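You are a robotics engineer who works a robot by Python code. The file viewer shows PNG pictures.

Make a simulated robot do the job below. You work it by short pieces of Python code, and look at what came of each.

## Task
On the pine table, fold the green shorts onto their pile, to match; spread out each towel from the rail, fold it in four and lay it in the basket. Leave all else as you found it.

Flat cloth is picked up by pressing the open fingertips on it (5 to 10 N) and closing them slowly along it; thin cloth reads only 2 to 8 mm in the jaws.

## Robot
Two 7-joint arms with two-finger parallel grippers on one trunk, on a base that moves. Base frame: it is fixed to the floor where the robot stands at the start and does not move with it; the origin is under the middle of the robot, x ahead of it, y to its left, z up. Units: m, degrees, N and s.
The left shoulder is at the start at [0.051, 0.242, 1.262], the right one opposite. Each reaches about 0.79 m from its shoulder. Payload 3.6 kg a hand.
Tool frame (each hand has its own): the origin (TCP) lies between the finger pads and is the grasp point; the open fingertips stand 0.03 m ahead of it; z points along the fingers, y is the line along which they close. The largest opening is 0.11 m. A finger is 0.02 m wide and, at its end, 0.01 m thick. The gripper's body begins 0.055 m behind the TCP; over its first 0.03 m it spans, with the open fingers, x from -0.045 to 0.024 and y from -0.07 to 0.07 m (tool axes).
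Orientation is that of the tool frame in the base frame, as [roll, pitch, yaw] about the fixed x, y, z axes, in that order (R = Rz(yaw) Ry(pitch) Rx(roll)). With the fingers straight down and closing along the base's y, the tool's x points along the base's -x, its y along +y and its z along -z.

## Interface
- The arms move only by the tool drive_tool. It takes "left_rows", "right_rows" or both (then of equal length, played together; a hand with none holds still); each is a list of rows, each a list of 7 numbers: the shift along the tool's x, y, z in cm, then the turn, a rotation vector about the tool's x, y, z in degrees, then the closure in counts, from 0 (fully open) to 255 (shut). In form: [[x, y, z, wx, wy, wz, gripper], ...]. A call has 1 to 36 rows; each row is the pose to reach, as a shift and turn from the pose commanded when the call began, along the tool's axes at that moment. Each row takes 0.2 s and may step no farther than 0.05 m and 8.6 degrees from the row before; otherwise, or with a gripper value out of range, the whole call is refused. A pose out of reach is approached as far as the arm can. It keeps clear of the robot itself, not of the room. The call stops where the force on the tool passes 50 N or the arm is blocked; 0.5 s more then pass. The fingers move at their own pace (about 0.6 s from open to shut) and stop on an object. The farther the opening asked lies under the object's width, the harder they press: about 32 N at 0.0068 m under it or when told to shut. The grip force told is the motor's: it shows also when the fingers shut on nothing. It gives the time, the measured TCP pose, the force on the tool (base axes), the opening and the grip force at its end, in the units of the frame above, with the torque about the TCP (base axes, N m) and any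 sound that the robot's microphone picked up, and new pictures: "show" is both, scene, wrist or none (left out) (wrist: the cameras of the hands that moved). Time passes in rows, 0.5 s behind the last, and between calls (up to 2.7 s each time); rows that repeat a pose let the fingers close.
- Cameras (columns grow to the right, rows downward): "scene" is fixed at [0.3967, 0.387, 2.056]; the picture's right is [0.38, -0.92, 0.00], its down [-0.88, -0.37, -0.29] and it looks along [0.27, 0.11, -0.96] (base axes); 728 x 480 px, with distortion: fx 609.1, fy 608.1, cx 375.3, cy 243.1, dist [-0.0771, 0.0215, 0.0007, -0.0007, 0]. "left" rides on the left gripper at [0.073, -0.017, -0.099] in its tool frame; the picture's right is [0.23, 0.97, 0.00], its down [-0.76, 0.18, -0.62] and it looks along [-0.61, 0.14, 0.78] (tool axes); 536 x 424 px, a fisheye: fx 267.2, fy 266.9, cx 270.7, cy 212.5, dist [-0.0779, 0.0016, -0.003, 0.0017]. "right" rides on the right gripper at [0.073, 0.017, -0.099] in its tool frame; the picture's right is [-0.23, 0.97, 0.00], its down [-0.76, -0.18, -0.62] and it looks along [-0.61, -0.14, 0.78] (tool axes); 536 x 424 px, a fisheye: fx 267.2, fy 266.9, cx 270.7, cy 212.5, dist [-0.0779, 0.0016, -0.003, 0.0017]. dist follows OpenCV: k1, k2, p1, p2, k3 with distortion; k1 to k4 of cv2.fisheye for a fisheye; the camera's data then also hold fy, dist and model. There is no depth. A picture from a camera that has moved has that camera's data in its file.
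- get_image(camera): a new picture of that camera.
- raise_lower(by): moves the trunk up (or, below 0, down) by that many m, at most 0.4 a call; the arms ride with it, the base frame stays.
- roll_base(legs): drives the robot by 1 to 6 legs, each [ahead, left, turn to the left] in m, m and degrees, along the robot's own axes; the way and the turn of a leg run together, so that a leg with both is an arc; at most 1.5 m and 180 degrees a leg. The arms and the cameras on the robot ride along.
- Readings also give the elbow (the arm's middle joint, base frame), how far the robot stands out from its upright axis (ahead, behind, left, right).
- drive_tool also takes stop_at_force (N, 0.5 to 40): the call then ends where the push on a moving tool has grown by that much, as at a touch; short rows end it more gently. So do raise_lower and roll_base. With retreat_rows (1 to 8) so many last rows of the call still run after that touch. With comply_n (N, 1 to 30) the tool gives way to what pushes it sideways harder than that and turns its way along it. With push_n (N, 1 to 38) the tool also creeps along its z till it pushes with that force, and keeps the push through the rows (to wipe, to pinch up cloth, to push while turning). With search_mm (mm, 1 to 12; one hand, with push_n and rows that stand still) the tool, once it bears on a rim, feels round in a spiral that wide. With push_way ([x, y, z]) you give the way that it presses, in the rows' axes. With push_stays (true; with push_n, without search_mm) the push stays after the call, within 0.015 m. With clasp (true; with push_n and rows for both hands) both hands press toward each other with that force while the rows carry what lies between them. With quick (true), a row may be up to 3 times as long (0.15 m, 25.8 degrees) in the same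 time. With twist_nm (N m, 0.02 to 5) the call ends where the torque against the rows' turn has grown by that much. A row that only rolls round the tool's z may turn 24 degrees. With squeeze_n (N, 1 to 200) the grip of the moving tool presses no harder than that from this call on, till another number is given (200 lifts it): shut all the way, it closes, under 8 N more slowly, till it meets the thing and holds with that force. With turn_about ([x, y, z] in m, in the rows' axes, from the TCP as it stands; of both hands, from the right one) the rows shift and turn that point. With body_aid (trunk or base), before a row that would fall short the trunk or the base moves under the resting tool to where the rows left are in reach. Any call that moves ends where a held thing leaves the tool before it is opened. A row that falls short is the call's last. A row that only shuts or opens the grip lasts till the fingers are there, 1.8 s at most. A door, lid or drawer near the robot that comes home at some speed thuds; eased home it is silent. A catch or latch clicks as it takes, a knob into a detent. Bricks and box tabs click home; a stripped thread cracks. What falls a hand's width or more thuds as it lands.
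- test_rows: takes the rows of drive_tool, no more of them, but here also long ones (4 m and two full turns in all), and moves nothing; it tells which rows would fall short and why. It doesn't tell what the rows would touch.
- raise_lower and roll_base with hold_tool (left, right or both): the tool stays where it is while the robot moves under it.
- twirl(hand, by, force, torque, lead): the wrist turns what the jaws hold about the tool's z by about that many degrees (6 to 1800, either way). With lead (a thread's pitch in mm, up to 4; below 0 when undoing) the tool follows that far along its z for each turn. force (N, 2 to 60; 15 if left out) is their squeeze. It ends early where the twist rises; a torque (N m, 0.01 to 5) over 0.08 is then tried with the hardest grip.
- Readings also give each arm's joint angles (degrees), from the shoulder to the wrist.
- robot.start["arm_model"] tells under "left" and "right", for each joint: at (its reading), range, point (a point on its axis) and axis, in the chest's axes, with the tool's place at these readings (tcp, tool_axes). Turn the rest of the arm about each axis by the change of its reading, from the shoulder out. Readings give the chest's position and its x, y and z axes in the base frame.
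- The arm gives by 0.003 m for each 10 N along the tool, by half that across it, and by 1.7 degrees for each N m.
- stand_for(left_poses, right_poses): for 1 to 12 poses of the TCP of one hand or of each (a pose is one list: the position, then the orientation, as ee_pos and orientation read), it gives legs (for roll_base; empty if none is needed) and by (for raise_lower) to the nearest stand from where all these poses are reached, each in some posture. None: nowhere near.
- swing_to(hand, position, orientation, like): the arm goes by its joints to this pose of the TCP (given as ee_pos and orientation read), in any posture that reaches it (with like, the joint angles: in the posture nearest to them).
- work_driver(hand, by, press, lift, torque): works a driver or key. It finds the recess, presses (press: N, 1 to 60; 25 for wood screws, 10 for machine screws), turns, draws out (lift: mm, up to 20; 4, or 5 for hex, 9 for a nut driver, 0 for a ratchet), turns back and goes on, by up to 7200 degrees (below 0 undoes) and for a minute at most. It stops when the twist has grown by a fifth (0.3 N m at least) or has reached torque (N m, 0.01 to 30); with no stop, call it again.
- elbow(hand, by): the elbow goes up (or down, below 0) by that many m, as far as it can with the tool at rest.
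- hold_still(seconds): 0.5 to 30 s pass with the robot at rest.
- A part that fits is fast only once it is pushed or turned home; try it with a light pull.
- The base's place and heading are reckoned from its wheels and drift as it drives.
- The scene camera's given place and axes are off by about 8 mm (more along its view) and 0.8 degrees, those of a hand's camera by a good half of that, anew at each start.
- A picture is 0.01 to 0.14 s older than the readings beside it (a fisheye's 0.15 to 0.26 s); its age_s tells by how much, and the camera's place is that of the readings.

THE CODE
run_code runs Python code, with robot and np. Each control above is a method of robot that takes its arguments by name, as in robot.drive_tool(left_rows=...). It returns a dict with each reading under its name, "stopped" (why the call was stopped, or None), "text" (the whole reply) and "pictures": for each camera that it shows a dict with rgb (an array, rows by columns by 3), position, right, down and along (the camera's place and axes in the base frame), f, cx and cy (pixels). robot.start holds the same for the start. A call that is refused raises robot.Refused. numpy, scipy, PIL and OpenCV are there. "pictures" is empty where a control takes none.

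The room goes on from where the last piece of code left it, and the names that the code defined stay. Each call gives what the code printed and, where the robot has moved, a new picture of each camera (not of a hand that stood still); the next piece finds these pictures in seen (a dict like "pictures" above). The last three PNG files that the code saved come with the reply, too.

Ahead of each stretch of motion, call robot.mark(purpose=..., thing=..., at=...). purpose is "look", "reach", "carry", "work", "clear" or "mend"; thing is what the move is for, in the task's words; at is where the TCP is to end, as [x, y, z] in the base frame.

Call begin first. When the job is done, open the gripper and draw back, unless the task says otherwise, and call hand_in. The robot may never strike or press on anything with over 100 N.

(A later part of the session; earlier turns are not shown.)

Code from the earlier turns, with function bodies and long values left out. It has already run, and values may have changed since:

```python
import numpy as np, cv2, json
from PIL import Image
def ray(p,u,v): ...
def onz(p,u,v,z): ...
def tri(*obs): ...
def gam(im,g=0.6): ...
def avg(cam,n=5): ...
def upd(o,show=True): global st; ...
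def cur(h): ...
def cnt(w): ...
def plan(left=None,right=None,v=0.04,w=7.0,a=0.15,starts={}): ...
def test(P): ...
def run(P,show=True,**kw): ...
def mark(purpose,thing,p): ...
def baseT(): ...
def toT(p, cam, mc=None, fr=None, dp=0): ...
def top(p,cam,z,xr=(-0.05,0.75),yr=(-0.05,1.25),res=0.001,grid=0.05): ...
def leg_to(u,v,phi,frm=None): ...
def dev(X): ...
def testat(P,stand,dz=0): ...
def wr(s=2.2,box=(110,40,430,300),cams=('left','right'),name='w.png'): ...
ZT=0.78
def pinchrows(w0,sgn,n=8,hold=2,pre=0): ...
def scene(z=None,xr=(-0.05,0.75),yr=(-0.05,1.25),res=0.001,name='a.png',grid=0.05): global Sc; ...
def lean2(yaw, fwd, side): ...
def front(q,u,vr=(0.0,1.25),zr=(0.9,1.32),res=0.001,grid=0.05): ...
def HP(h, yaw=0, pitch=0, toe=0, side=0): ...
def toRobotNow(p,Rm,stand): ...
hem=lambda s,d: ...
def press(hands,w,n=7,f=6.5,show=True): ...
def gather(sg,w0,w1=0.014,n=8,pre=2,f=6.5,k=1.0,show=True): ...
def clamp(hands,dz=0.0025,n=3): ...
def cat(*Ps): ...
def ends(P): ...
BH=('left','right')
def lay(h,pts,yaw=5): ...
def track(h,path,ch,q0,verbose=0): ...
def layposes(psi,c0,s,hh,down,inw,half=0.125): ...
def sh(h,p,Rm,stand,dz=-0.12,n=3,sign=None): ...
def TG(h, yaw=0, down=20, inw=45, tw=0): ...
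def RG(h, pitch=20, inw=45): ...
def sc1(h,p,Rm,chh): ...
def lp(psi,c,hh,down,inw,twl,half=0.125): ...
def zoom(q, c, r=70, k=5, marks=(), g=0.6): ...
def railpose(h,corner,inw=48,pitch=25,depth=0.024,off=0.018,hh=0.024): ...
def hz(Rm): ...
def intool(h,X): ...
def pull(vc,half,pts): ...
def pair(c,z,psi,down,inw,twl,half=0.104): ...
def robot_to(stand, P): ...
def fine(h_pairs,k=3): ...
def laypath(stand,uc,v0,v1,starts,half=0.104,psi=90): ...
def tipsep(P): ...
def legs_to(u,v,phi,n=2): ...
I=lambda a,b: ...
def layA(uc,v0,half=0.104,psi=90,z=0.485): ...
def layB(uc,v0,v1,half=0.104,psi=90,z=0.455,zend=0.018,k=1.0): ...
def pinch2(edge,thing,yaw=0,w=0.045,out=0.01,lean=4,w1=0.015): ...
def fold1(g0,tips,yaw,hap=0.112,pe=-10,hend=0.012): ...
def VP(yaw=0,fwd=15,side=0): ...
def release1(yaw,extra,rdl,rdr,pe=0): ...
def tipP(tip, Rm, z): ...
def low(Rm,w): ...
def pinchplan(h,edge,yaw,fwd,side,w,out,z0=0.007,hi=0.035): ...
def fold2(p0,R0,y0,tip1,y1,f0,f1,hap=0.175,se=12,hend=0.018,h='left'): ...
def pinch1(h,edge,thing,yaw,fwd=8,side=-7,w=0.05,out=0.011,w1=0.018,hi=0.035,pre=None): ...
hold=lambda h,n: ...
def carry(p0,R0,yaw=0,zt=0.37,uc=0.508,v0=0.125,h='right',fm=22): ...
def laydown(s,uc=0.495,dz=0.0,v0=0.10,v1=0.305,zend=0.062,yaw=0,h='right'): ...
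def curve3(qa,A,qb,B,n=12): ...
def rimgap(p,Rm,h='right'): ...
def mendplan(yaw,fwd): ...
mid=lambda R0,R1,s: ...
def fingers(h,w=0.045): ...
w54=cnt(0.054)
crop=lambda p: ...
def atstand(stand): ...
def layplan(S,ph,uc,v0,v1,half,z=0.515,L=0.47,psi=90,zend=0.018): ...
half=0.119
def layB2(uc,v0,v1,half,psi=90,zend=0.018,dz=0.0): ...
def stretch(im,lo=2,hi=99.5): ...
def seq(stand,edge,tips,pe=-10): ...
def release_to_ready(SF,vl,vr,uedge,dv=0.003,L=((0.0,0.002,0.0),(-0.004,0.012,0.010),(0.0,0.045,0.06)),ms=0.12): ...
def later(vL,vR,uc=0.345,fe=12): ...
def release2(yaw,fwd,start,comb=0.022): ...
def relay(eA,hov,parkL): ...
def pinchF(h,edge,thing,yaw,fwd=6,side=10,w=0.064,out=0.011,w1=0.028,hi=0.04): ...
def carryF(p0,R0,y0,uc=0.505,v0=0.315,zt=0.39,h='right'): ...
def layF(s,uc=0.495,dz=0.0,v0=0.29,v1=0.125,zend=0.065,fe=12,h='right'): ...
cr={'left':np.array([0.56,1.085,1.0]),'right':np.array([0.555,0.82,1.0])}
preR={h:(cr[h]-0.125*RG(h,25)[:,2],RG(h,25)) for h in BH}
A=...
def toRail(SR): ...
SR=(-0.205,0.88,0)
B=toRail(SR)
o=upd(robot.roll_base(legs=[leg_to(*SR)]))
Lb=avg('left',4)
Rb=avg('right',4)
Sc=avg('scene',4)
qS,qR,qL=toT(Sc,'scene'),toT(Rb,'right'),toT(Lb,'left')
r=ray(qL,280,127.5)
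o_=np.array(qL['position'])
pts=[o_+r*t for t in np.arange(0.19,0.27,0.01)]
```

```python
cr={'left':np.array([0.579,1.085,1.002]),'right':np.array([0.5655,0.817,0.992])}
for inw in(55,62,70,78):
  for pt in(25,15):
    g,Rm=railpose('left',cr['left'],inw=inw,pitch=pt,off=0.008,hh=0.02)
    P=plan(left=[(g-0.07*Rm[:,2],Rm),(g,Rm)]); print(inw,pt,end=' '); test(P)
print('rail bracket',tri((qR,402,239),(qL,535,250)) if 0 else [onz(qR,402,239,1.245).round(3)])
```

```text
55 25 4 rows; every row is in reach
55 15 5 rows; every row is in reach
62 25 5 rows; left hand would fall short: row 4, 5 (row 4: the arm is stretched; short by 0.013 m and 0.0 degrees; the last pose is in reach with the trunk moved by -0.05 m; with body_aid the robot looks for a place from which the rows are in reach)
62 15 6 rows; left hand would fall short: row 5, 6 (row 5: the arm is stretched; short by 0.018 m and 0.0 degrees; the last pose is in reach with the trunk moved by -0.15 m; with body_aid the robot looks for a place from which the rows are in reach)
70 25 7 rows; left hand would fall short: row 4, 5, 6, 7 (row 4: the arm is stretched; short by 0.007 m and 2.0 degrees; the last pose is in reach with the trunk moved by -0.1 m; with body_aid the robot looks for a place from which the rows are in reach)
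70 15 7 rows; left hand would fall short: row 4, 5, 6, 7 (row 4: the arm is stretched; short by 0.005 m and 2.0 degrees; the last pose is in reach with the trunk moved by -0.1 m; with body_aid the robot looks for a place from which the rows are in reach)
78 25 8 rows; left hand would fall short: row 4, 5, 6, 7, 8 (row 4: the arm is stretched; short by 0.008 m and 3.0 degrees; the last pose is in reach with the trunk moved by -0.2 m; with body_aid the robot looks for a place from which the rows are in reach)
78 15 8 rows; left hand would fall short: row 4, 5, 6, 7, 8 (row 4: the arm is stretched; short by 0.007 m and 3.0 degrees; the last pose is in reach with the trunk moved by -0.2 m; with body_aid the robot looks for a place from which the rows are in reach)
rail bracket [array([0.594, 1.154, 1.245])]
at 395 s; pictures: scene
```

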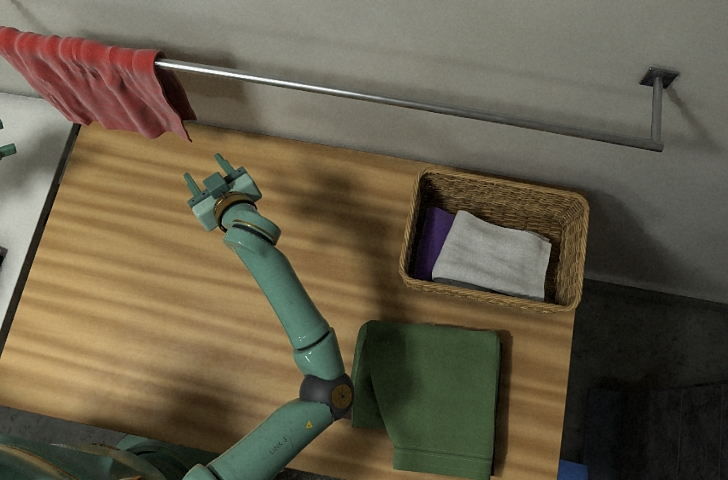

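```python
w62=cnt(0.062)
gp={'left':railpose('left',cr['left'],inw=57,off=0.009,hh=0.02),'right':railpose('right',cr['right'],off=0.005)}
qL0=qL; qR0=qR
G=plan(left=[(gp['left'][0]-0.058*gp['left'][1][:,2],gp['left'][1],w62)],right=[(gp['right'][0]-0.05*gp['right'][1][:,2],gp['right'][1],w54)],v=0.024); o=test(G)
mark('reach','red towel',gp['left'][0]); o=run(G)
Lb=avg('left',4); Rb=avg('right',4); Sc=avg('scene',4); qS,qR,qL=toT(Sc,'scene'),toT(Rb,'right'),toT(Lb,'left')
def track(h,w,s):
    p,Rm=cur(h); return [p+Rm@[x,s*w/2,z] for z in(0.03,0.055,0.08) for x in(-0.01,0.01)]
Image.fromarray(np.hstack([zoom(qL,(270,165),r=75,k=5,g=0.7,marks=pts+track('left',0.062,1)),zoom(qR,(270,165),r=75,k=5,g=0.7,marks=[cr['right']]+track('right',0.054,-1))])).save('a.png')
```

```text
4 rows; every row is in reach
t 397.8 stopped: None
  left T [0.5405 1.1289 1.0508] z [ 0.49 -0.76 -0.43] y [0.84 0.55 0.  ] F [0.4, -0.4, 0.0] w 0.0604 gf 0.1 q [90.6, 43.5, -66.8, 61.0, 141.8, -62.5, -40.1] elb [0.13 1.31 1.1 ]
  right T [0.5237 0.7788 1.0431] z [ 0.6   0.67 -0.42] y [-0.74  0.67  0.  ] F [0.0, -0.4, -0.5] w 0.0535 gf 0.0 q [72.5, 28.4, -42.6, 84.8, 85.3, -60.0, 4.5] elb [0.15 0.5  1.02]
  extra {"left joints allow a turn about the tool's z of": [130.0, -220.0], "right joints allow a turn about the tool's z of": [170.0, -160.0], 'stops so far': '1, the hardest at 57 N'}
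crop origin 195 90 k 5
crop origin 195 90 k 5
at 398 s; pictures: scene, right, left, a.png
```

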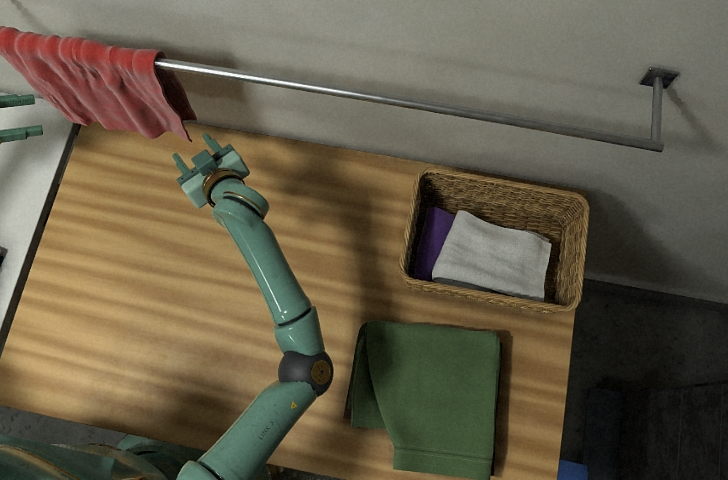

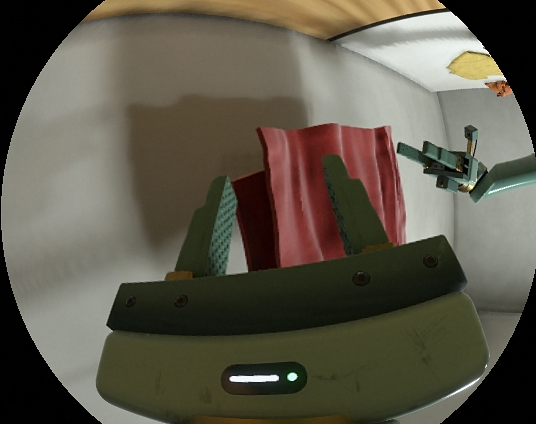

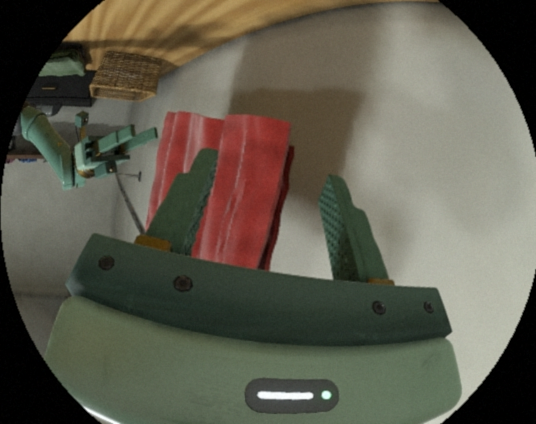

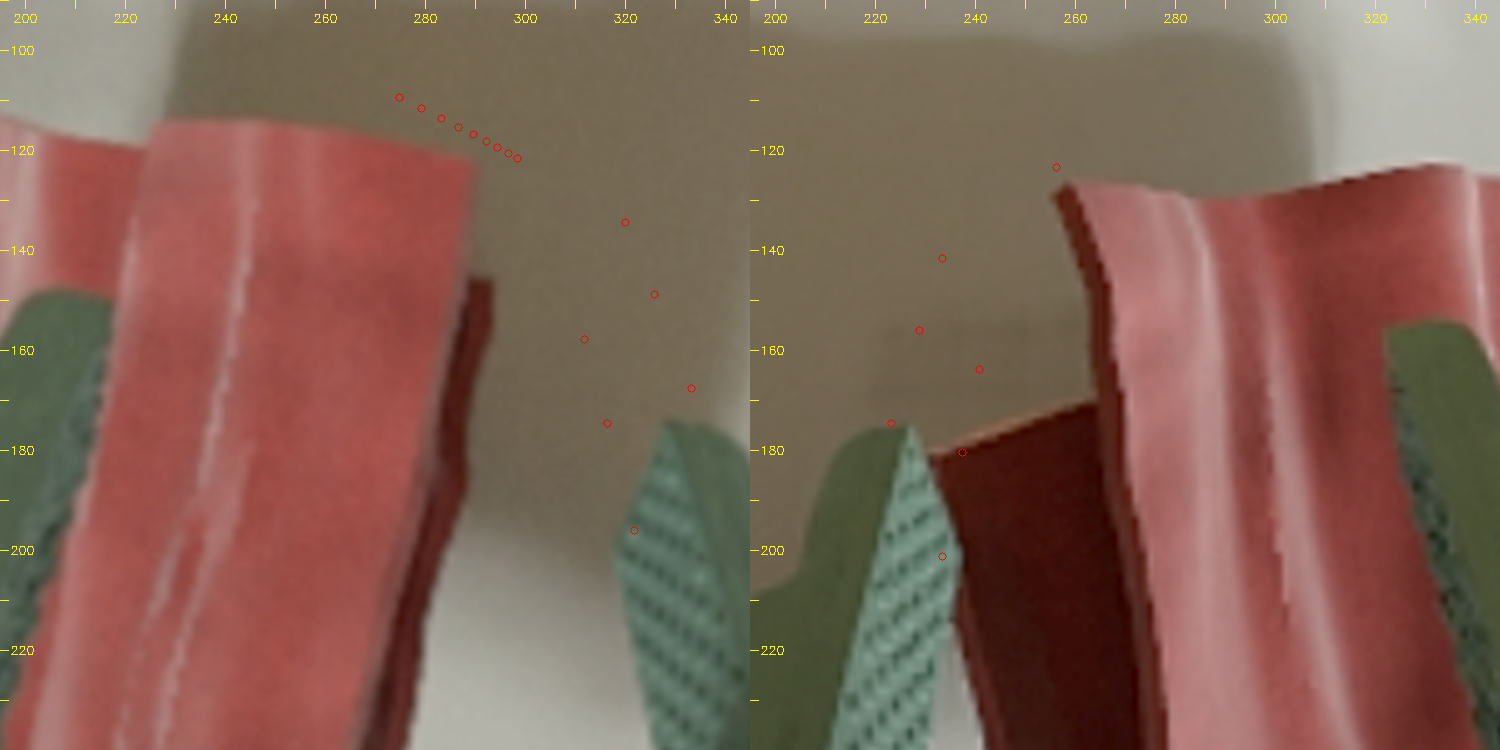

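```python
Lb=avg('left',5); Rb=avg('right',5); Sc=avg('scene',4); qS,qR,qL=toT(Sc,'scene'),toT(Rb,'right'),toT(Lb,'left')
Image.fromarray(np.hstack([zoom(qL0,(255,140),r=45,k=8,g=0.8),zoom(qL,(262,140),r=45,k=8,g=0.8,marks=pts)])).save('a.png')
Image.fromarray(np.hstack([zoom(qR,(385,140),r=35,k=9,g=0.8,marks=pts),zoom(qR,(262,145),r=35,k=9,g=0.8,marks=[cr['right']])])).save('b.png')
```

```text
crop origin 210 95 k 8
crop origin 217 95 k 8
crop origin 350 105 k 9
crop origin 227 110 k 9
at 398 s; pictures: a.png, b.png
```

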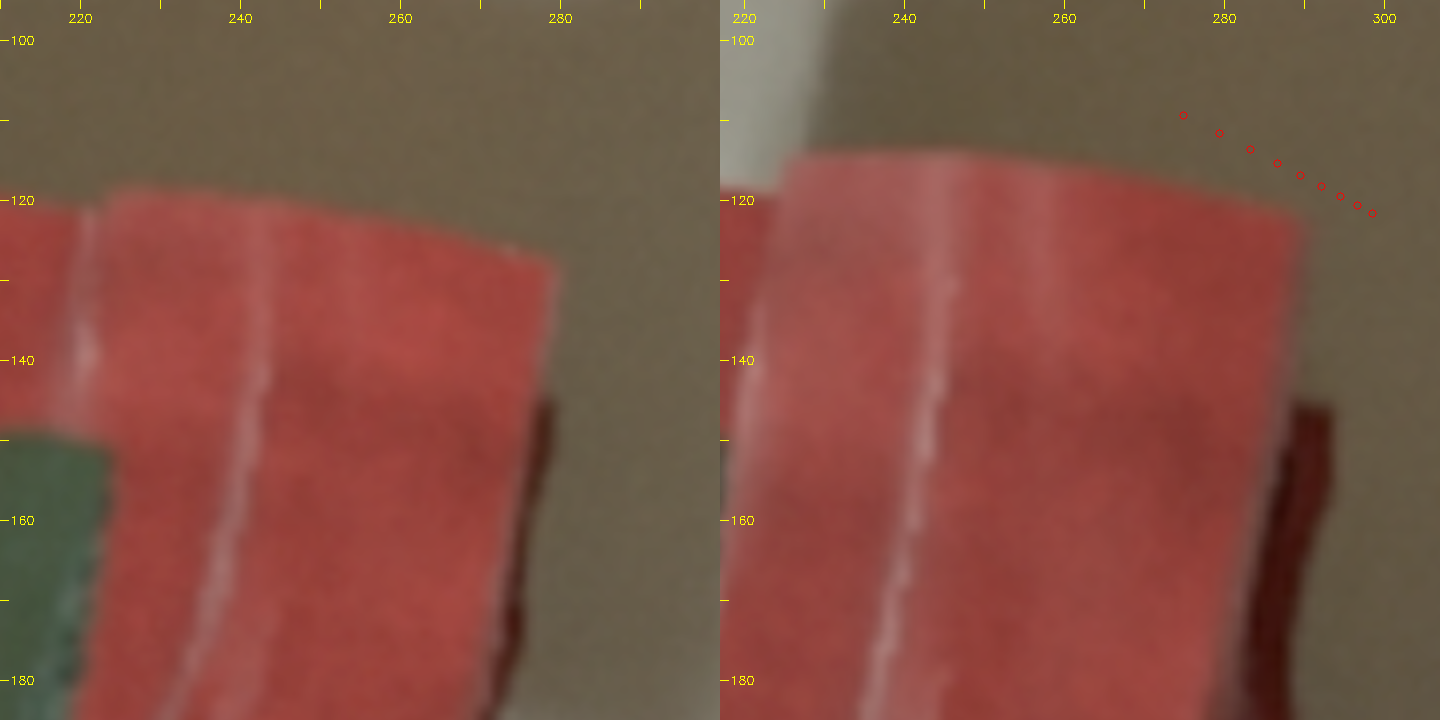

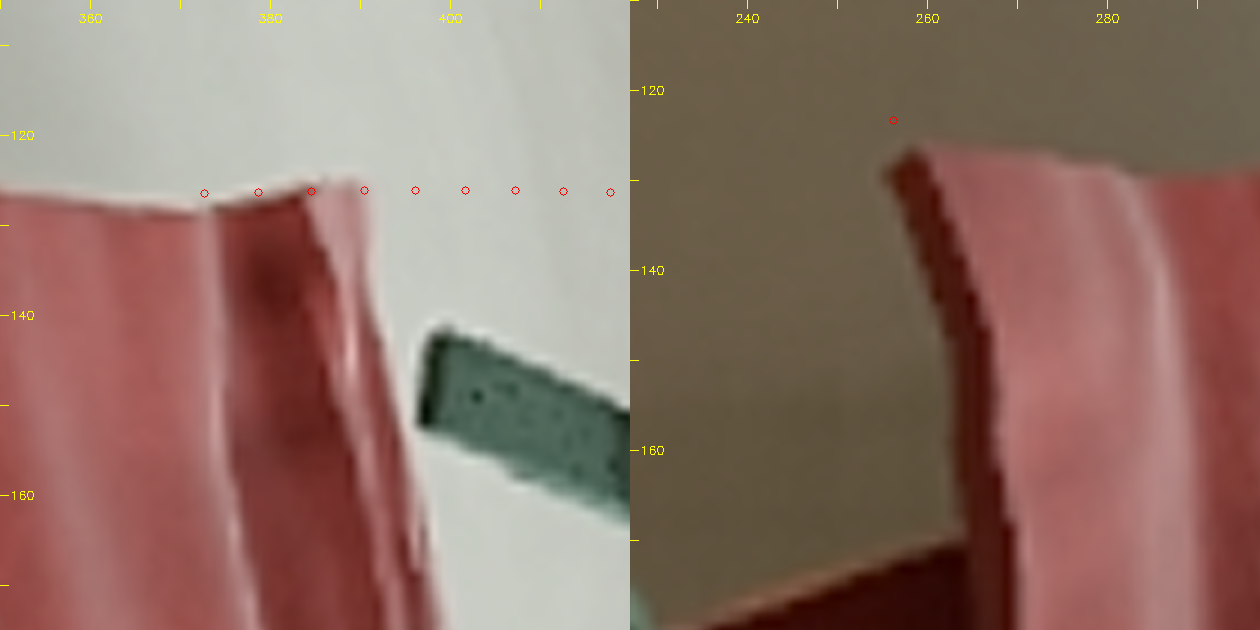

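```python
cr={'left':np.array([0.5755,1.087,1.003]),'right':np.array([0.5655,0.817,0.993])}
gp={'left':railpose('left',cr['left'],inw=57,depth=0.022,off=0.011,hh=0.014),'right':railpose('right',cr['right'],off=0.005,depth=0.026)}
G=plan(left=[(gp['left'][0]-0.03*gp['left'][1][:,2],gp['left'][1],w62),(*gp['left'],w62)],right=[(gp['right'][0]-0.028*gp['right'][1][:,2],gp['right'][1],w54),(*gp['right'],w54)],v=0.015); o=test(G)
if 'every' in o['text']:
    mark('reach','red towel',gp['left'][0]); o=run(G); wr(s=2.6,box=(160,70,430,300))
    Lb=avg('left',4); Rb=avg('right',4); Sc=avg('scene',4); qS,qR,qL=toT(Sc,'scene'),toT(Rb,'right'),toT(Lb,'left')
    Image.fromarray(np.hstack([zoom(qS,(60,120),r=45,k=6,g=0.8),zoom(qR,cr['left'],r=30,k=9,g=0.8),zoom(qS,(185,135),r=30,k=9,g=0.8)])).save('a.png')
```

```text
5 rows; every row is in reach
t 399.3 stopped: None
  left T [0.5628 1.0864 1.0184] z [ 0.49 -0.76 -0.42] y [ 0.84  0.54 -0.  ] F [0.0, -0.2, -0.5] w 0.0604 gf 0.2 q [87.1, 35.0, -62.9, 54.4, 136.7, -61.0, -42.3] elb [0.15 1.28 1.08]
  right T [0.5594 0.8182 1.0181] z [ 0.6   0.67 -0.42] y [-0.74  0.67 -0.  ] F [-0.3, -0.6, -0.2] w 0.0535 gf 0.1 q [74.8, 19.1, -44.2, 71.2, 82.8, -55.6, -3.1] elb [0.17 0.55 1.02]
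  extra {"left joints allow a turn about the tool's z of": [130.0, -220.0], "right joints allow a turn about the tool's z of": [180.0, -150.0], 'stops so far': '1, the hardest at 57 N'}
crop origin 15 75 k 6
crop origin 375 112 k 9
crop origin 155 105 k 9
at 399 s; pictures: scene, right, left, w.png, a.png
```

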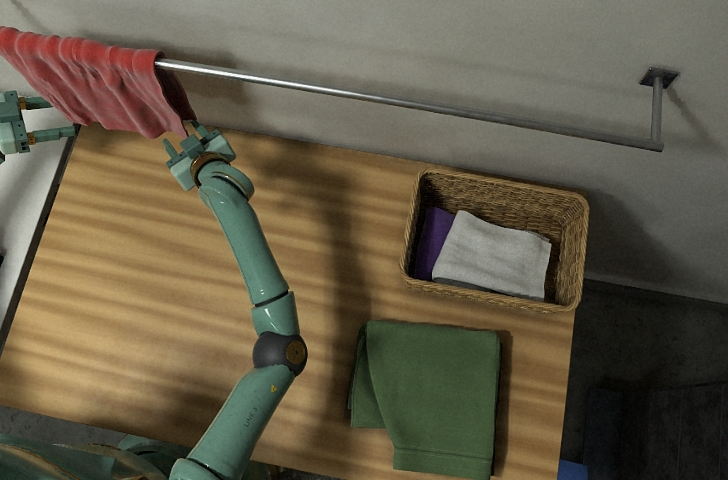

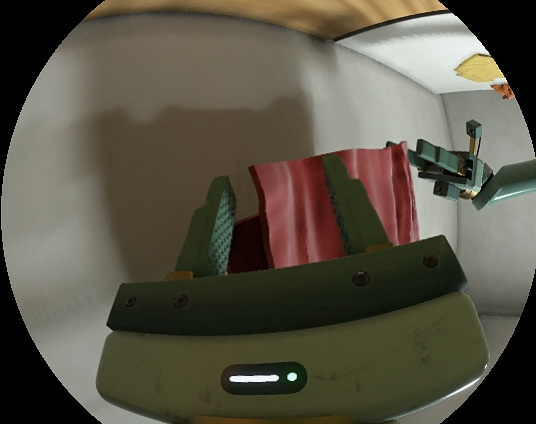

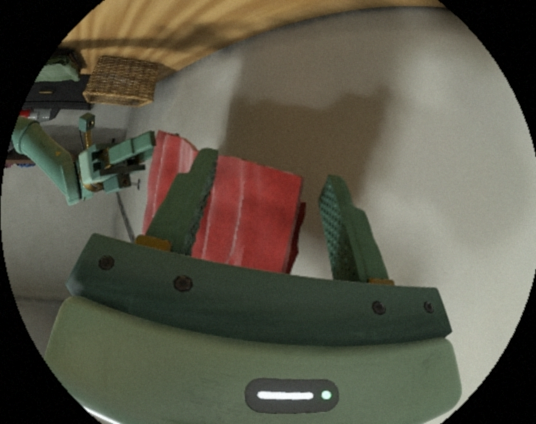

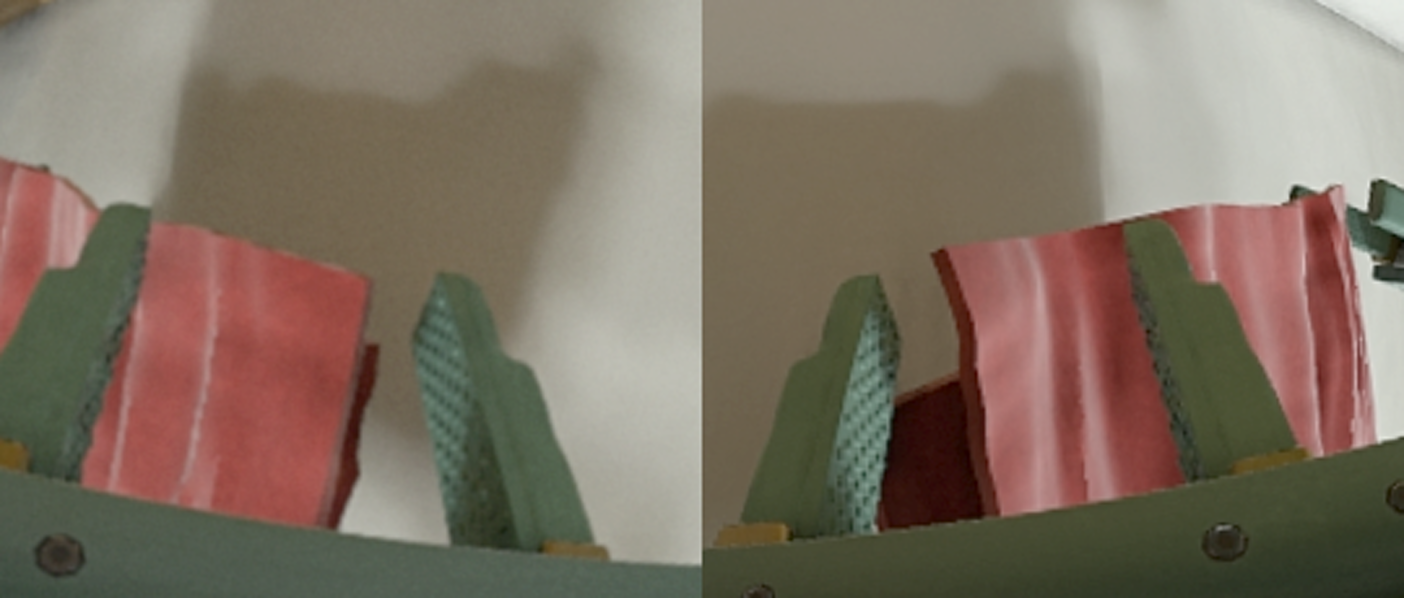

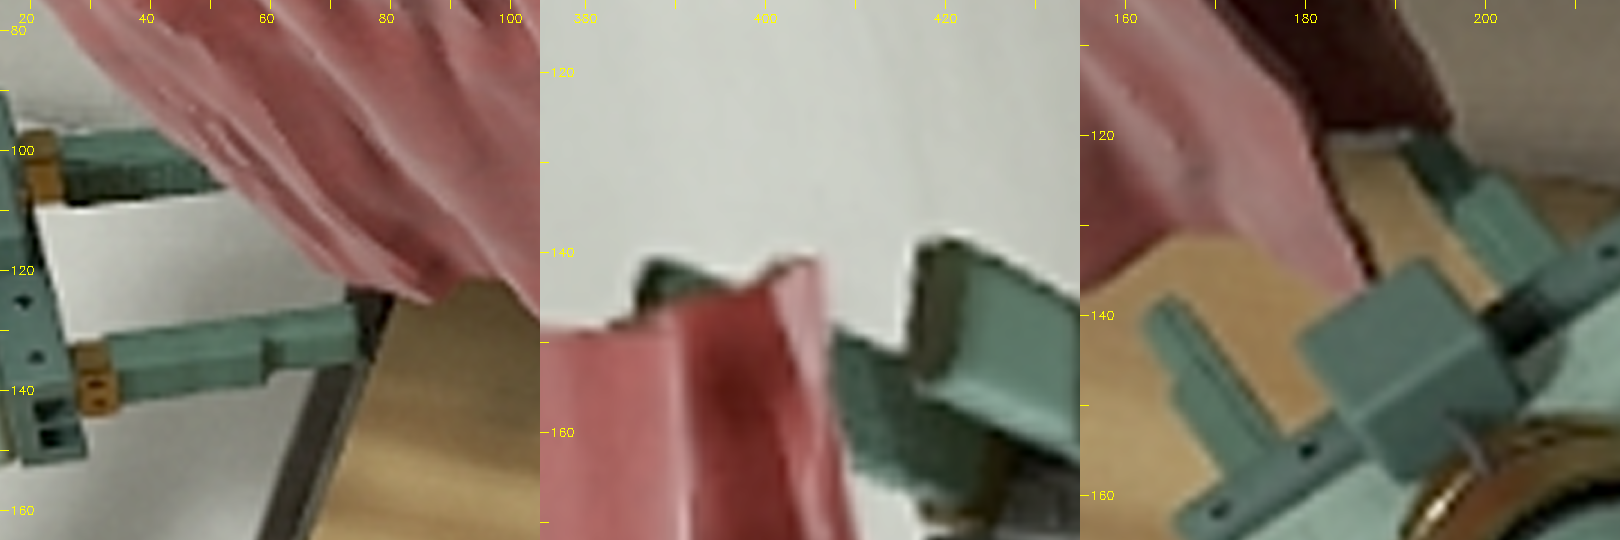

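```python
Lb=avg('left',5); qL2=toT(Lb,'left')
Image.fromarray(zoom(qL2,(290,190),r=50,k=8,g=0.8,marks=pts)).save('a.png')
p,Rm=cur('left')
class _: pass
qL1=toT(seen['left'],'left')
for name,obs in(('front',[(qL0,280,127.5),(qL2,302.5,177)]),('back',[(qL0,279,144.5),(qL2,305.5,202.5)])):
    X,e=tri(*obs); print(name,X,e,(Rm.T@(X-p)).round(4))
print([ (round(t,2),(Rm.T@(np.array(qL2['position'])+t*ray(qL2,302.5,177)-p)).round(3)) for t in(0.12,0.13,0.14,0.15)])
print([ (round(t,2),(Rm.T@(np.array(qL2['position'])+t*ray(qL2,305.5,202.5)-p)).round(3)) for t in(0.13,0.14,0.15,0.16)])
```

```text
crop origin 240 140 k 8
front [0.5709 1.0915 1.0038] [0.0003, 0.0003] [0.0132 0.0096 0.0062]
back [0.5898 1.0797 1.0184] [0.0003, 0.0003] [-0.0086  0.0192  0.0183]
[(0.12, array([0.014, 0.009, 0.005])), (0.13, array([0.009, 0.011, 0.013])), (0.14, array([0.005, 0.013, 0.022])), (0.15, array([-0.   ,  0.016,  0.03 ]))]
[(0.13, array([-0.   ,  0.015,  0.006])), (0.14, array([-0.006,  0.018,  0.014])), (0.15, array([-0.011,  0.02 ,  0.022])), (0.16, array([-0.017,  0.023,  0.03 ]))]
at 399 s; pictures: a.png
```

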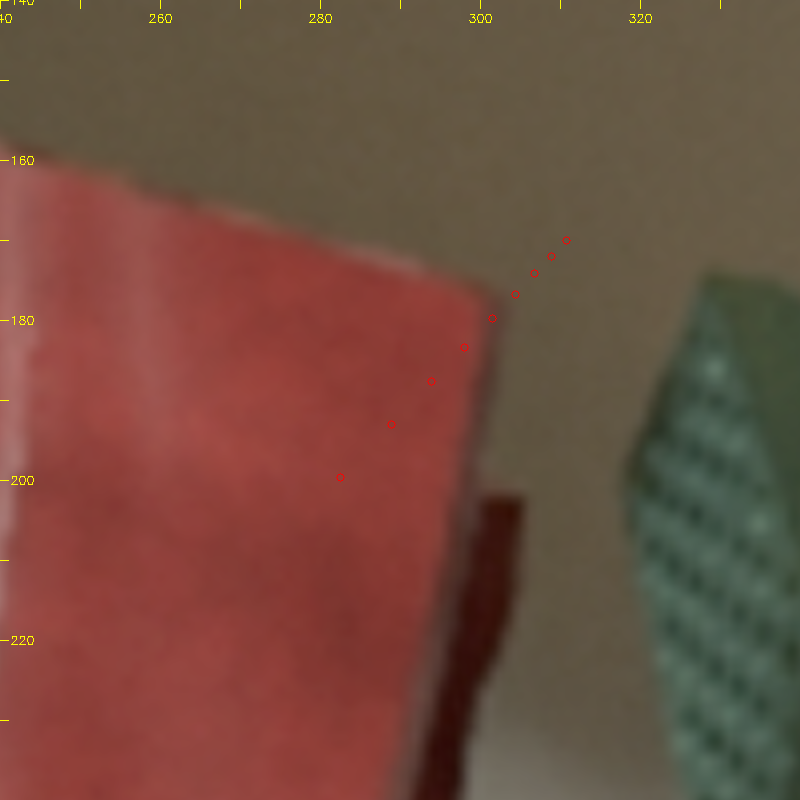

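```python
pl,Rl=cur('left'); pr,Rr=cur('right')
d1=Rl@[0.002,-0.002,-0.007]; d2=Rl@[0.002,-0.012,-0.007]
P={'left':[(pl+d1,Rl,cnt(0.056)),(pl+d1*0.4+d2*0.6,Rl,cnt(0.04)),(pl+d2,Rl,cnt(0.022)),(pl+d2,Rl,255),(pl+d2,Rl,255)],
   'right':[(pr,Rr,cnt(0.045)),(pr,Rr,cnt(0.032)),(pr,Rr,cnt(0.018)),(pr,Rr,255),(pr,Rr,255)]}
mark('reach','red towel',pl+d2); o=run(P); wr(s=2.6,box=(160,70,430,300))
```

```text
t 401.8 stopped: None
  left T [0.5459 1.0842 1.0223] z [ 0.49 -0.76 -0.42] y [ 0.84  0.54 -0.  ] F [0.2, 0.0, -0.3] w 0.0026 gf 31.5 q [86.0, 39.0, -63.6, 62.6, 134.3, -57.6, -38.7] elb [0.14 1.29 1.08]
  right T [0.5591 0.8173 1.0188] z [ 0.6   0.68 -0.42] y [-0.75  0.66 -0.  ] F [0.1, -0.4, -0.3] w 0.003 gf 32.4 q [74.6, 19.2, -44.0, 71.3, 83.0, -55.3, -3.8] elb [0.17 0.55 1.02]
  extra {'left_mean force': [0.32, 0.03, -0.13], 'right_mean force': [0.15, -0.11, -0.04], "left joints allow a turn about the tool's z of": [130.0, -220.0], "right joints allow a turn about the tool's z of": [180.0, -150.0], 'stops so far': '1, the hardest at 57 N'}
at 402 s; pictures: scene, right, left, w.png
```

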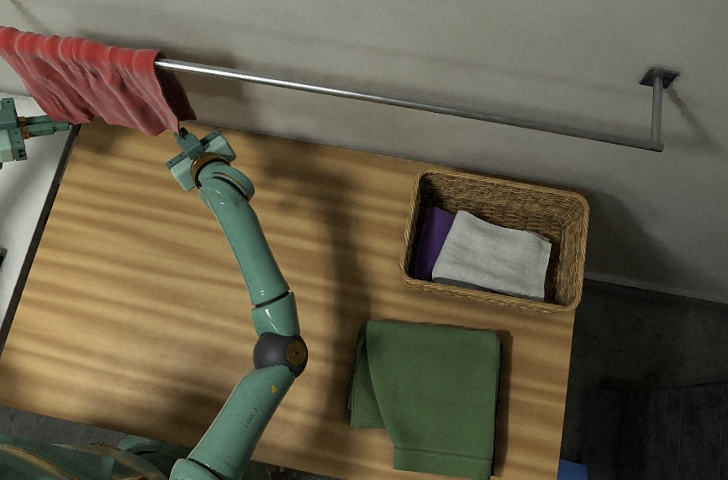

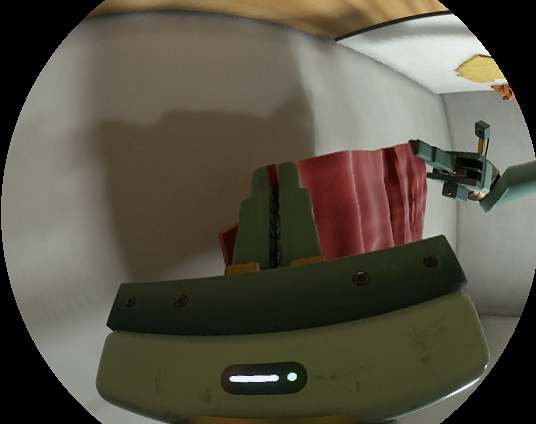

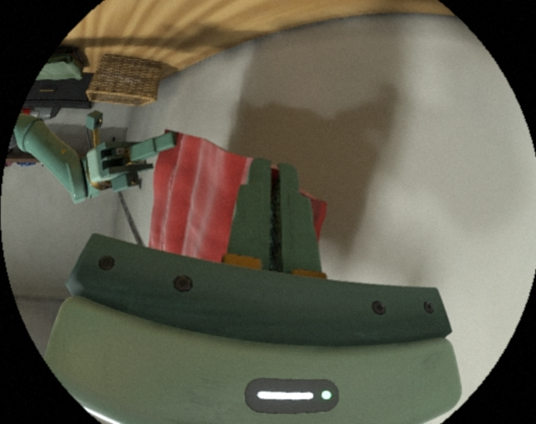

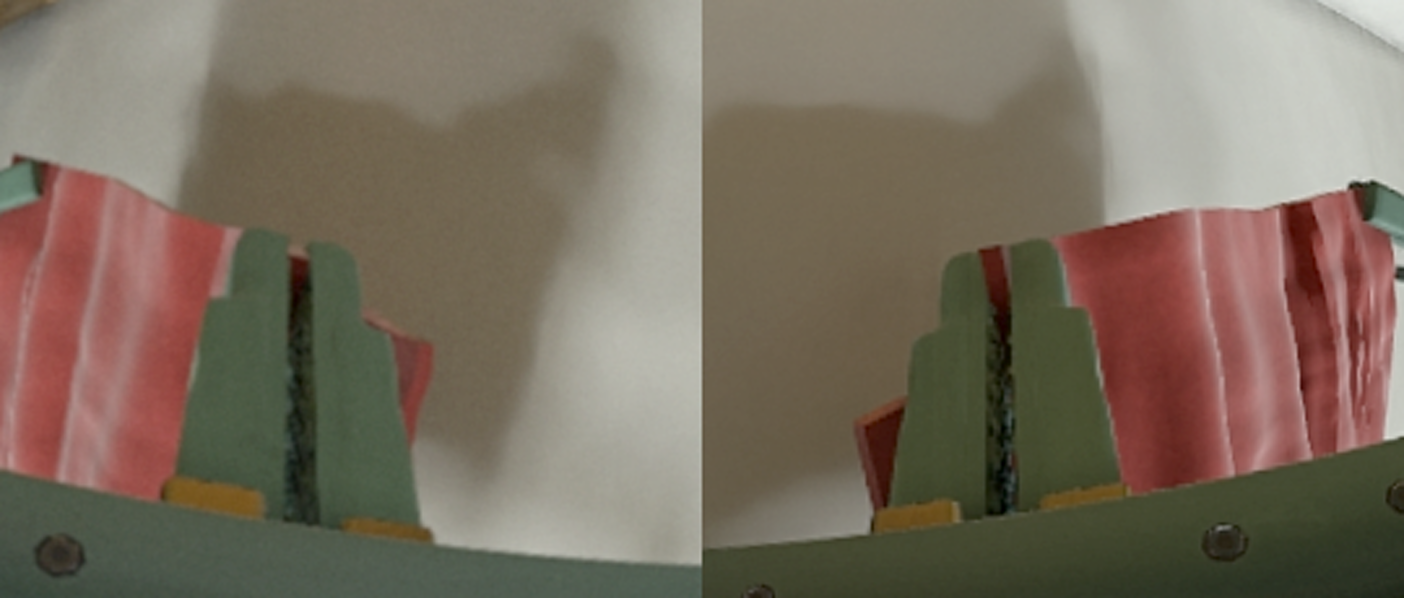

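```python
PU=plan(**pull(0.95,0.138,[(0.44,1.10,25),(0.34,1.28,22),(0.25,1.39,20),(0.15,1.43,20)]),v=0.036); o=test(PU)
if 'every' in o['text']:
    mark('carry','red towel',PU['right'][-1][0]); o=run(PU)
```

```text
20 rows; every row is in reach
t 407.0 stopped: None
  left T [0.147  1.0841 1.4274] z [ 0.63 -0.69 -0.34] y [0.74 0.67 0.  ] F [0.0, 0.0, -0.7] w 0.0026 gf 32.1 q [152.3, 65.7, -60.8, 112.9, 149.2, -90.1, 52.8] elb [-0.03  1.39  1.26]
  right T [0.1502 0.8181 1.4291] z [ 0.64  0.69 -0.35] y [-0.73  0.68  0.  ] F [0.1, -0.4, -1.0] w 0.003 gf 32.0 q [140.9, 34.4, -44.5, 114.7, 128.4, -102.4, 85.9] elb [0.09 0.47 1.33]
  extra {"left joints allow a turn about the tool's z of": [280.0, -130.0], "right joints allow a turn about the tool's z of": [110.0, -290.0], 'stops so far': '1, the hardest at 57 N'}
at 407 s; pictures: scene, right, left
```

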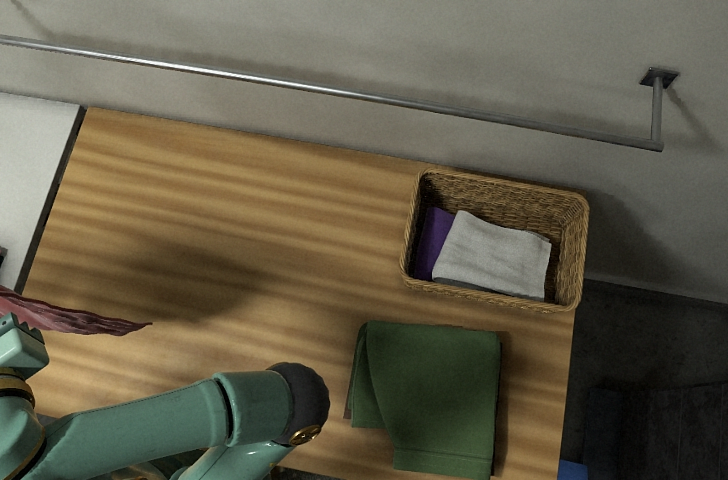

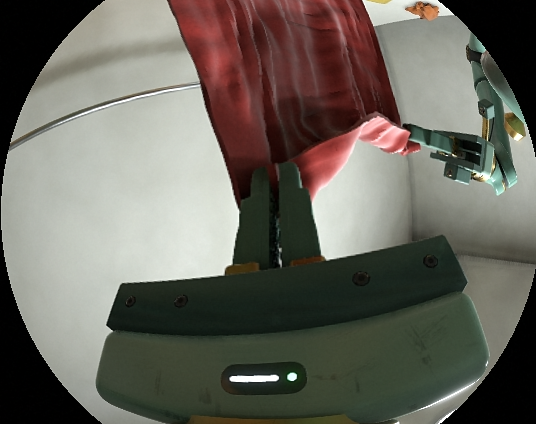

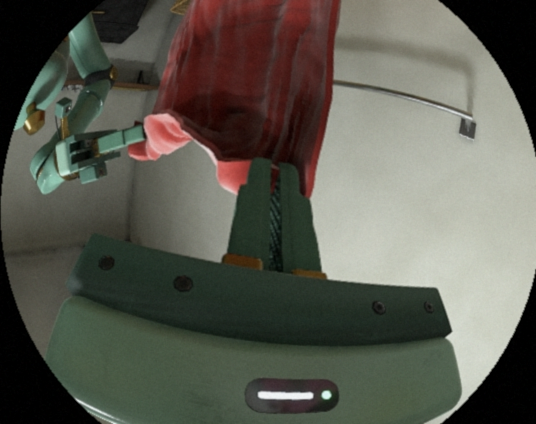

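```python
def layA3(S,ph,uc,v0,half,z=0.49,psi=90):
    c0=(S['left'][0]+S['right'][0])/2; m=np.array([uc,v0])*0.55+c0[:2]*0.45
    return plan(**fine([pair(m,max(0.5*(c0[2]+ZT+z)+0.01,ZT+z),ph+0.55*(psi-ph),25,I(42,25),-6,half),pair((uc,v0),ZT+z,psi,33,I(35,5),-15,half)]),v=0.033,starts=S)
def layB3(uc,v0,v1,half,dz=0.0,psi=90,zend=0.018,S={}):
    D=v0-v1; pts=((0.005,0.463+dz,35,-15),(0.05,0.441+dz,37,-16),(0.13,0.415+dz,43,-18),(0.26,0.362+dz,53,-21),(0.51,0.252+dz/2,68,-27),(0.76,0.138,85,-34),(1,zend,100,-40))
    return plan(**fine([pair((uc,v0-D*s),ZT+zz,psi,dn,I(35-10*s,5+5*s),tw,half) for s,zz,dn,tw in pts]),v=0.03,starts=S)
for stand in((-0.212,0.51,55),(-0.212,0.515,53),(-0.212,0.52,52)):
  for v0,v1 in((1.05,0.535),(1.04,0.535),(1.05,0.545)):
    S=atstand(stand); A=layA3(S,stand[2],0.255,v0,half); B=layB3(0.255,v0,v1,half,S=ends(A))
    t=testat(cat(A,B),stand); print(stand,v0,v1,' | '.join(x[:130] for x in t.split('\n')))
```

```text
(-0.212, 0.51, 55) 1.05 0.535 right hand would fall short: row 14, 15 (row 14: the arm is stretched; short by 0.008 m and 0.0 degrees; another posture of the ar
(-0.212, 0.51, 55) 1.04 0.535 every row is in reach
(-0.212, 0.51, 55) 1.05 0.545 right hand would fall short: row 14, 15 (row 14: the arm is stretched; short by 0.008 m and 0.0 degrees; another posture of the ar
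(-0.212, 0.515, 53) 1.05 0.535 right hand would fall short: row 13, 14, 15, 16 (row 13: the arm is stretched; short by 0.008 m and 0.0 degrees; another posture o
(-0.212, 0.515, 53) 1.04 0.535 every row is in reach
(-0.212, 0.515, 53) 1.05 0.545 right hand would fall short: row 13, 14, 15, 16 (row 13: the arm is stretched; short by 0.008 m and 0.0 degrees; another posture o
(-0.212, 0.52, 52) 1.05 0.535 right hand would fall short: row 13, 14, 15 (row 13: the arm is stretched; short by 0.008 m and 0.0 degrees; another posture of th
(-0.212, 0.52, 52) 1.04 0.535 right hand would fall short: row 14 (row 14: the arm is stretched; short by 0.005 m and 0.0 degrees; another posture of the arm re
(-0.212, 0.52, 52) 1.05 0.545 right hand would fall short: row 13, 14, 15 (row 13: the arm is stretched; short by 0.008 m and 0.0 degrees; another posture of th
at 411 s; pictures: scene
```

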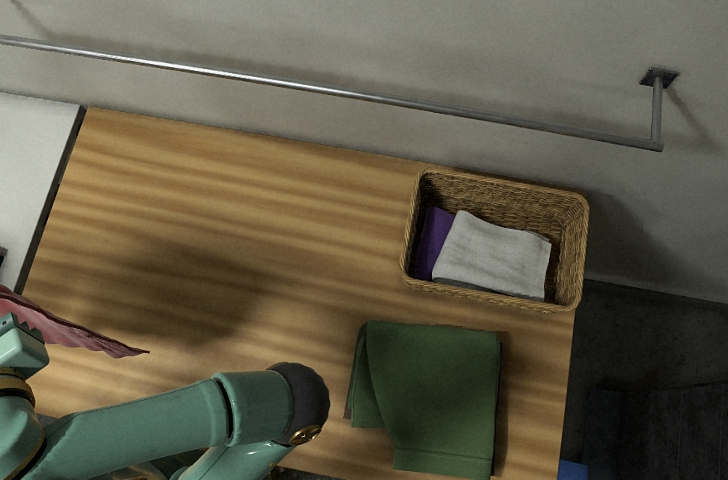

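```python
qS=toT(avg('scene',2),'scene'); print([onz(qS,150,351,z).round(3) for z in(0.93,0.96,0.99)])
SL=(-0.212,0.51,55)
mark('carry','red towel',np.array([0.374,1.02,ZT+0.50]))
o=upd(robot.roll_base(legs=legs_to(*SL))); print(baseT())
S={h:(*cur(h),255) for h in BH}
A=layA3(S,baseT()[2],0.255,1.04,half,z=0.50); B=layB3(0.255,1.04,0.535,half,S=ends(A)); o=test(cat(A,B))
```

```text
[array([0.166, 0.807, 0.93 ]), array([0.165, 0.795, 0.96 ]), array([0.163, 0.783, 0.99 ])]
t 414.5 stopped: None
  left T [-0.1775  0.9105  1.4312] z [ 0.93  0.1  -0.34] y [-0.11  0.99  0.01] F [0.1, 0.3, -0.5] w 0.0026 gf 32.1 q [144.9, 70.1, -61.2, 110.1, 148.7, -88.3, 43.7] elb [-0.54  0.96  1.24]
  right T [0.0376 0.7557 1.4309] z [-0.17  0.92 -0.34] y [-0.98 -0.19 -0.  ] F [0.2, 0.2, -0.5] w 0.0026 gf 32.0 q [136.5, 27.9, -47.7, 110.2, 121.1, -101.0, 82.7] elb [0.26 0.55 1.32]
  extra {'stops so far': '1, the hardest at 57 N'}
(np.float64(-0.21198833205020381), np.float64(0.5119541643865975), np.float64(53.7100489852083))
44 rows; right hand would fall short: row 14, 15 (row 14: the arm is stretched; short by 0.007 m and 0.0 degrees; another posture of the arm reaches the last pose; with body_aid the robot looks for a place from which the rows are in reach)
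at 415 s; pictures: scene, right, left
```

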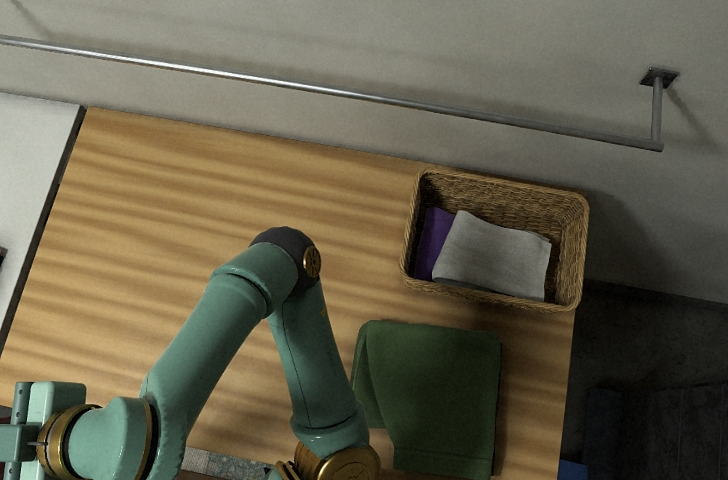

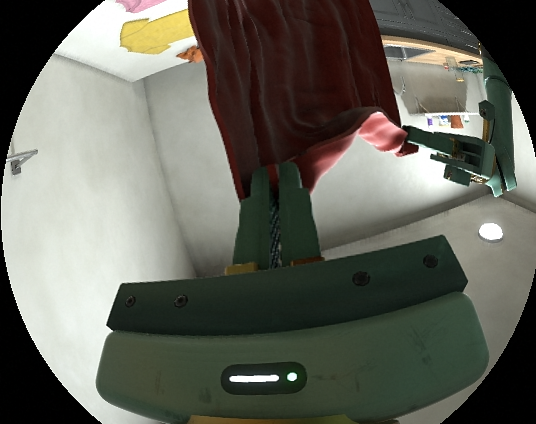

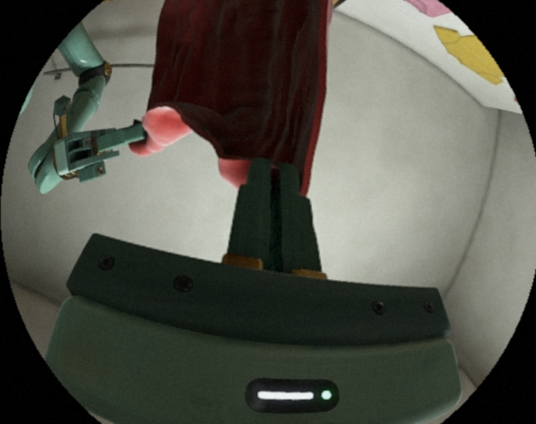

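```python
A=layA3(S,baseT()[2],0.255,1.03,half,z=0.52); o=test(A)
if 'every' in o['text']:
    o=run(A)
    Lb=avg('left',3); Rb=avg('right',3); Sc=avg('scene',3); qS,qR,qL=toT(Sc,'scene'),toT(Rb,'right'),toT(Lb,'left')
    Image.fromarray(zoom(qS,(90,290),r=100,k=4,g=0.6,marks=[onz(qS,*px,0.85) for px in((103,233),(80,275),(60,325),(52,362),(85,357))])).save('a.png')
```

```text
16 rows; right hand would fall short: row 15, 16 (row 15: the arm is stretched; short by 0.003 m and 0.0 degrees; the last pose is in reach with the trunk moved by 0.05 m; with body_aid the robot looks for a place from which the rows are in reach)
at 417 s; pictures: scene
```

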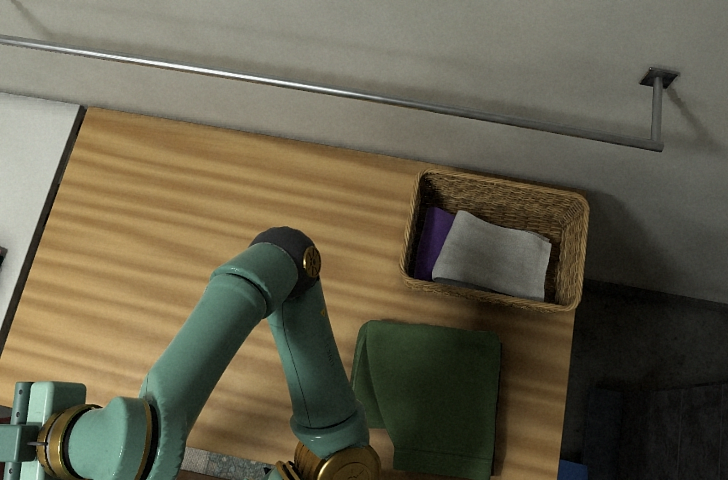

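```python
def layA3(S,ph,uc,v0,half,z=0.49,psi=90,dn=28):
    c0=(S['left'][0]+S['right'][0])/2; m=np.array([uc,v0])*0.55+c0[:2]*0.45
    return plan(**fine([pair(m,max(0.5*(c0[2]+ZT+z)+0.01,ZT+z),ph+0.55*(psi-ph),23,I(42,25),-6,half),pair((uc,v0),ZT+z,psi,dn,I(35,5),-15,half)]),v=0.033,starts=S)
A=layA3(S,baseT()[2],0.255,1.035,half,z=0.52); o=test(A)
if 'every' in o['text']:
    o=run(A)
    Lb=avg('left',3); Rb=avg('right',3); Sc=avg('scene',3); qS,qR,qL=toT(Sc,'scene'),toT(Rb,'right'),toT(Lb,'left')
    Image.fromarray(zoom(qS,(90,290),r=100,k=4,g=0.6,marks=[onz(qS,*px,0.85) for px in((103,233),(80,275),(60,325),(52,362),(85,357))])).save('a.png')
```

```text
16 rows; every row is in reach
t 421.3 stopped: None
  left T [0.1134 1.0243 1.3086] z [ 0.74  0.55 -0.38] y [-0.66  0.7  -0.27] F [0.4, 0.1, -0.4] w 0.0026 gf 32.2 q [133.2, 30.9, -88.3, 97.5, 84.7, -74.2, 100.0] elb [-0.33  1.    1.29]
  right T [0.3749 1.007  1.3146] z [-0.09  0.88 -0.46] y [-1.   -0.08  0.04] F [0.3, -0.1, -0.9] w 0.0026 gf 32.0 q [118.4, 9.4, -39.7, 24.5, 99.7, -85.0, -2.0] elb [0.23 0.66 1.25]
  extra {"left joints allow a turn about the tool's z of": [270.0, -70.0], "right joints allow a turn about the tool's z of": [170.0, -170.0], 'stops so far': '1, the hardest at 57 N'}
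crop origin -10 190 k 4
at 423 s; pictures: scene, right, left, a.png
```

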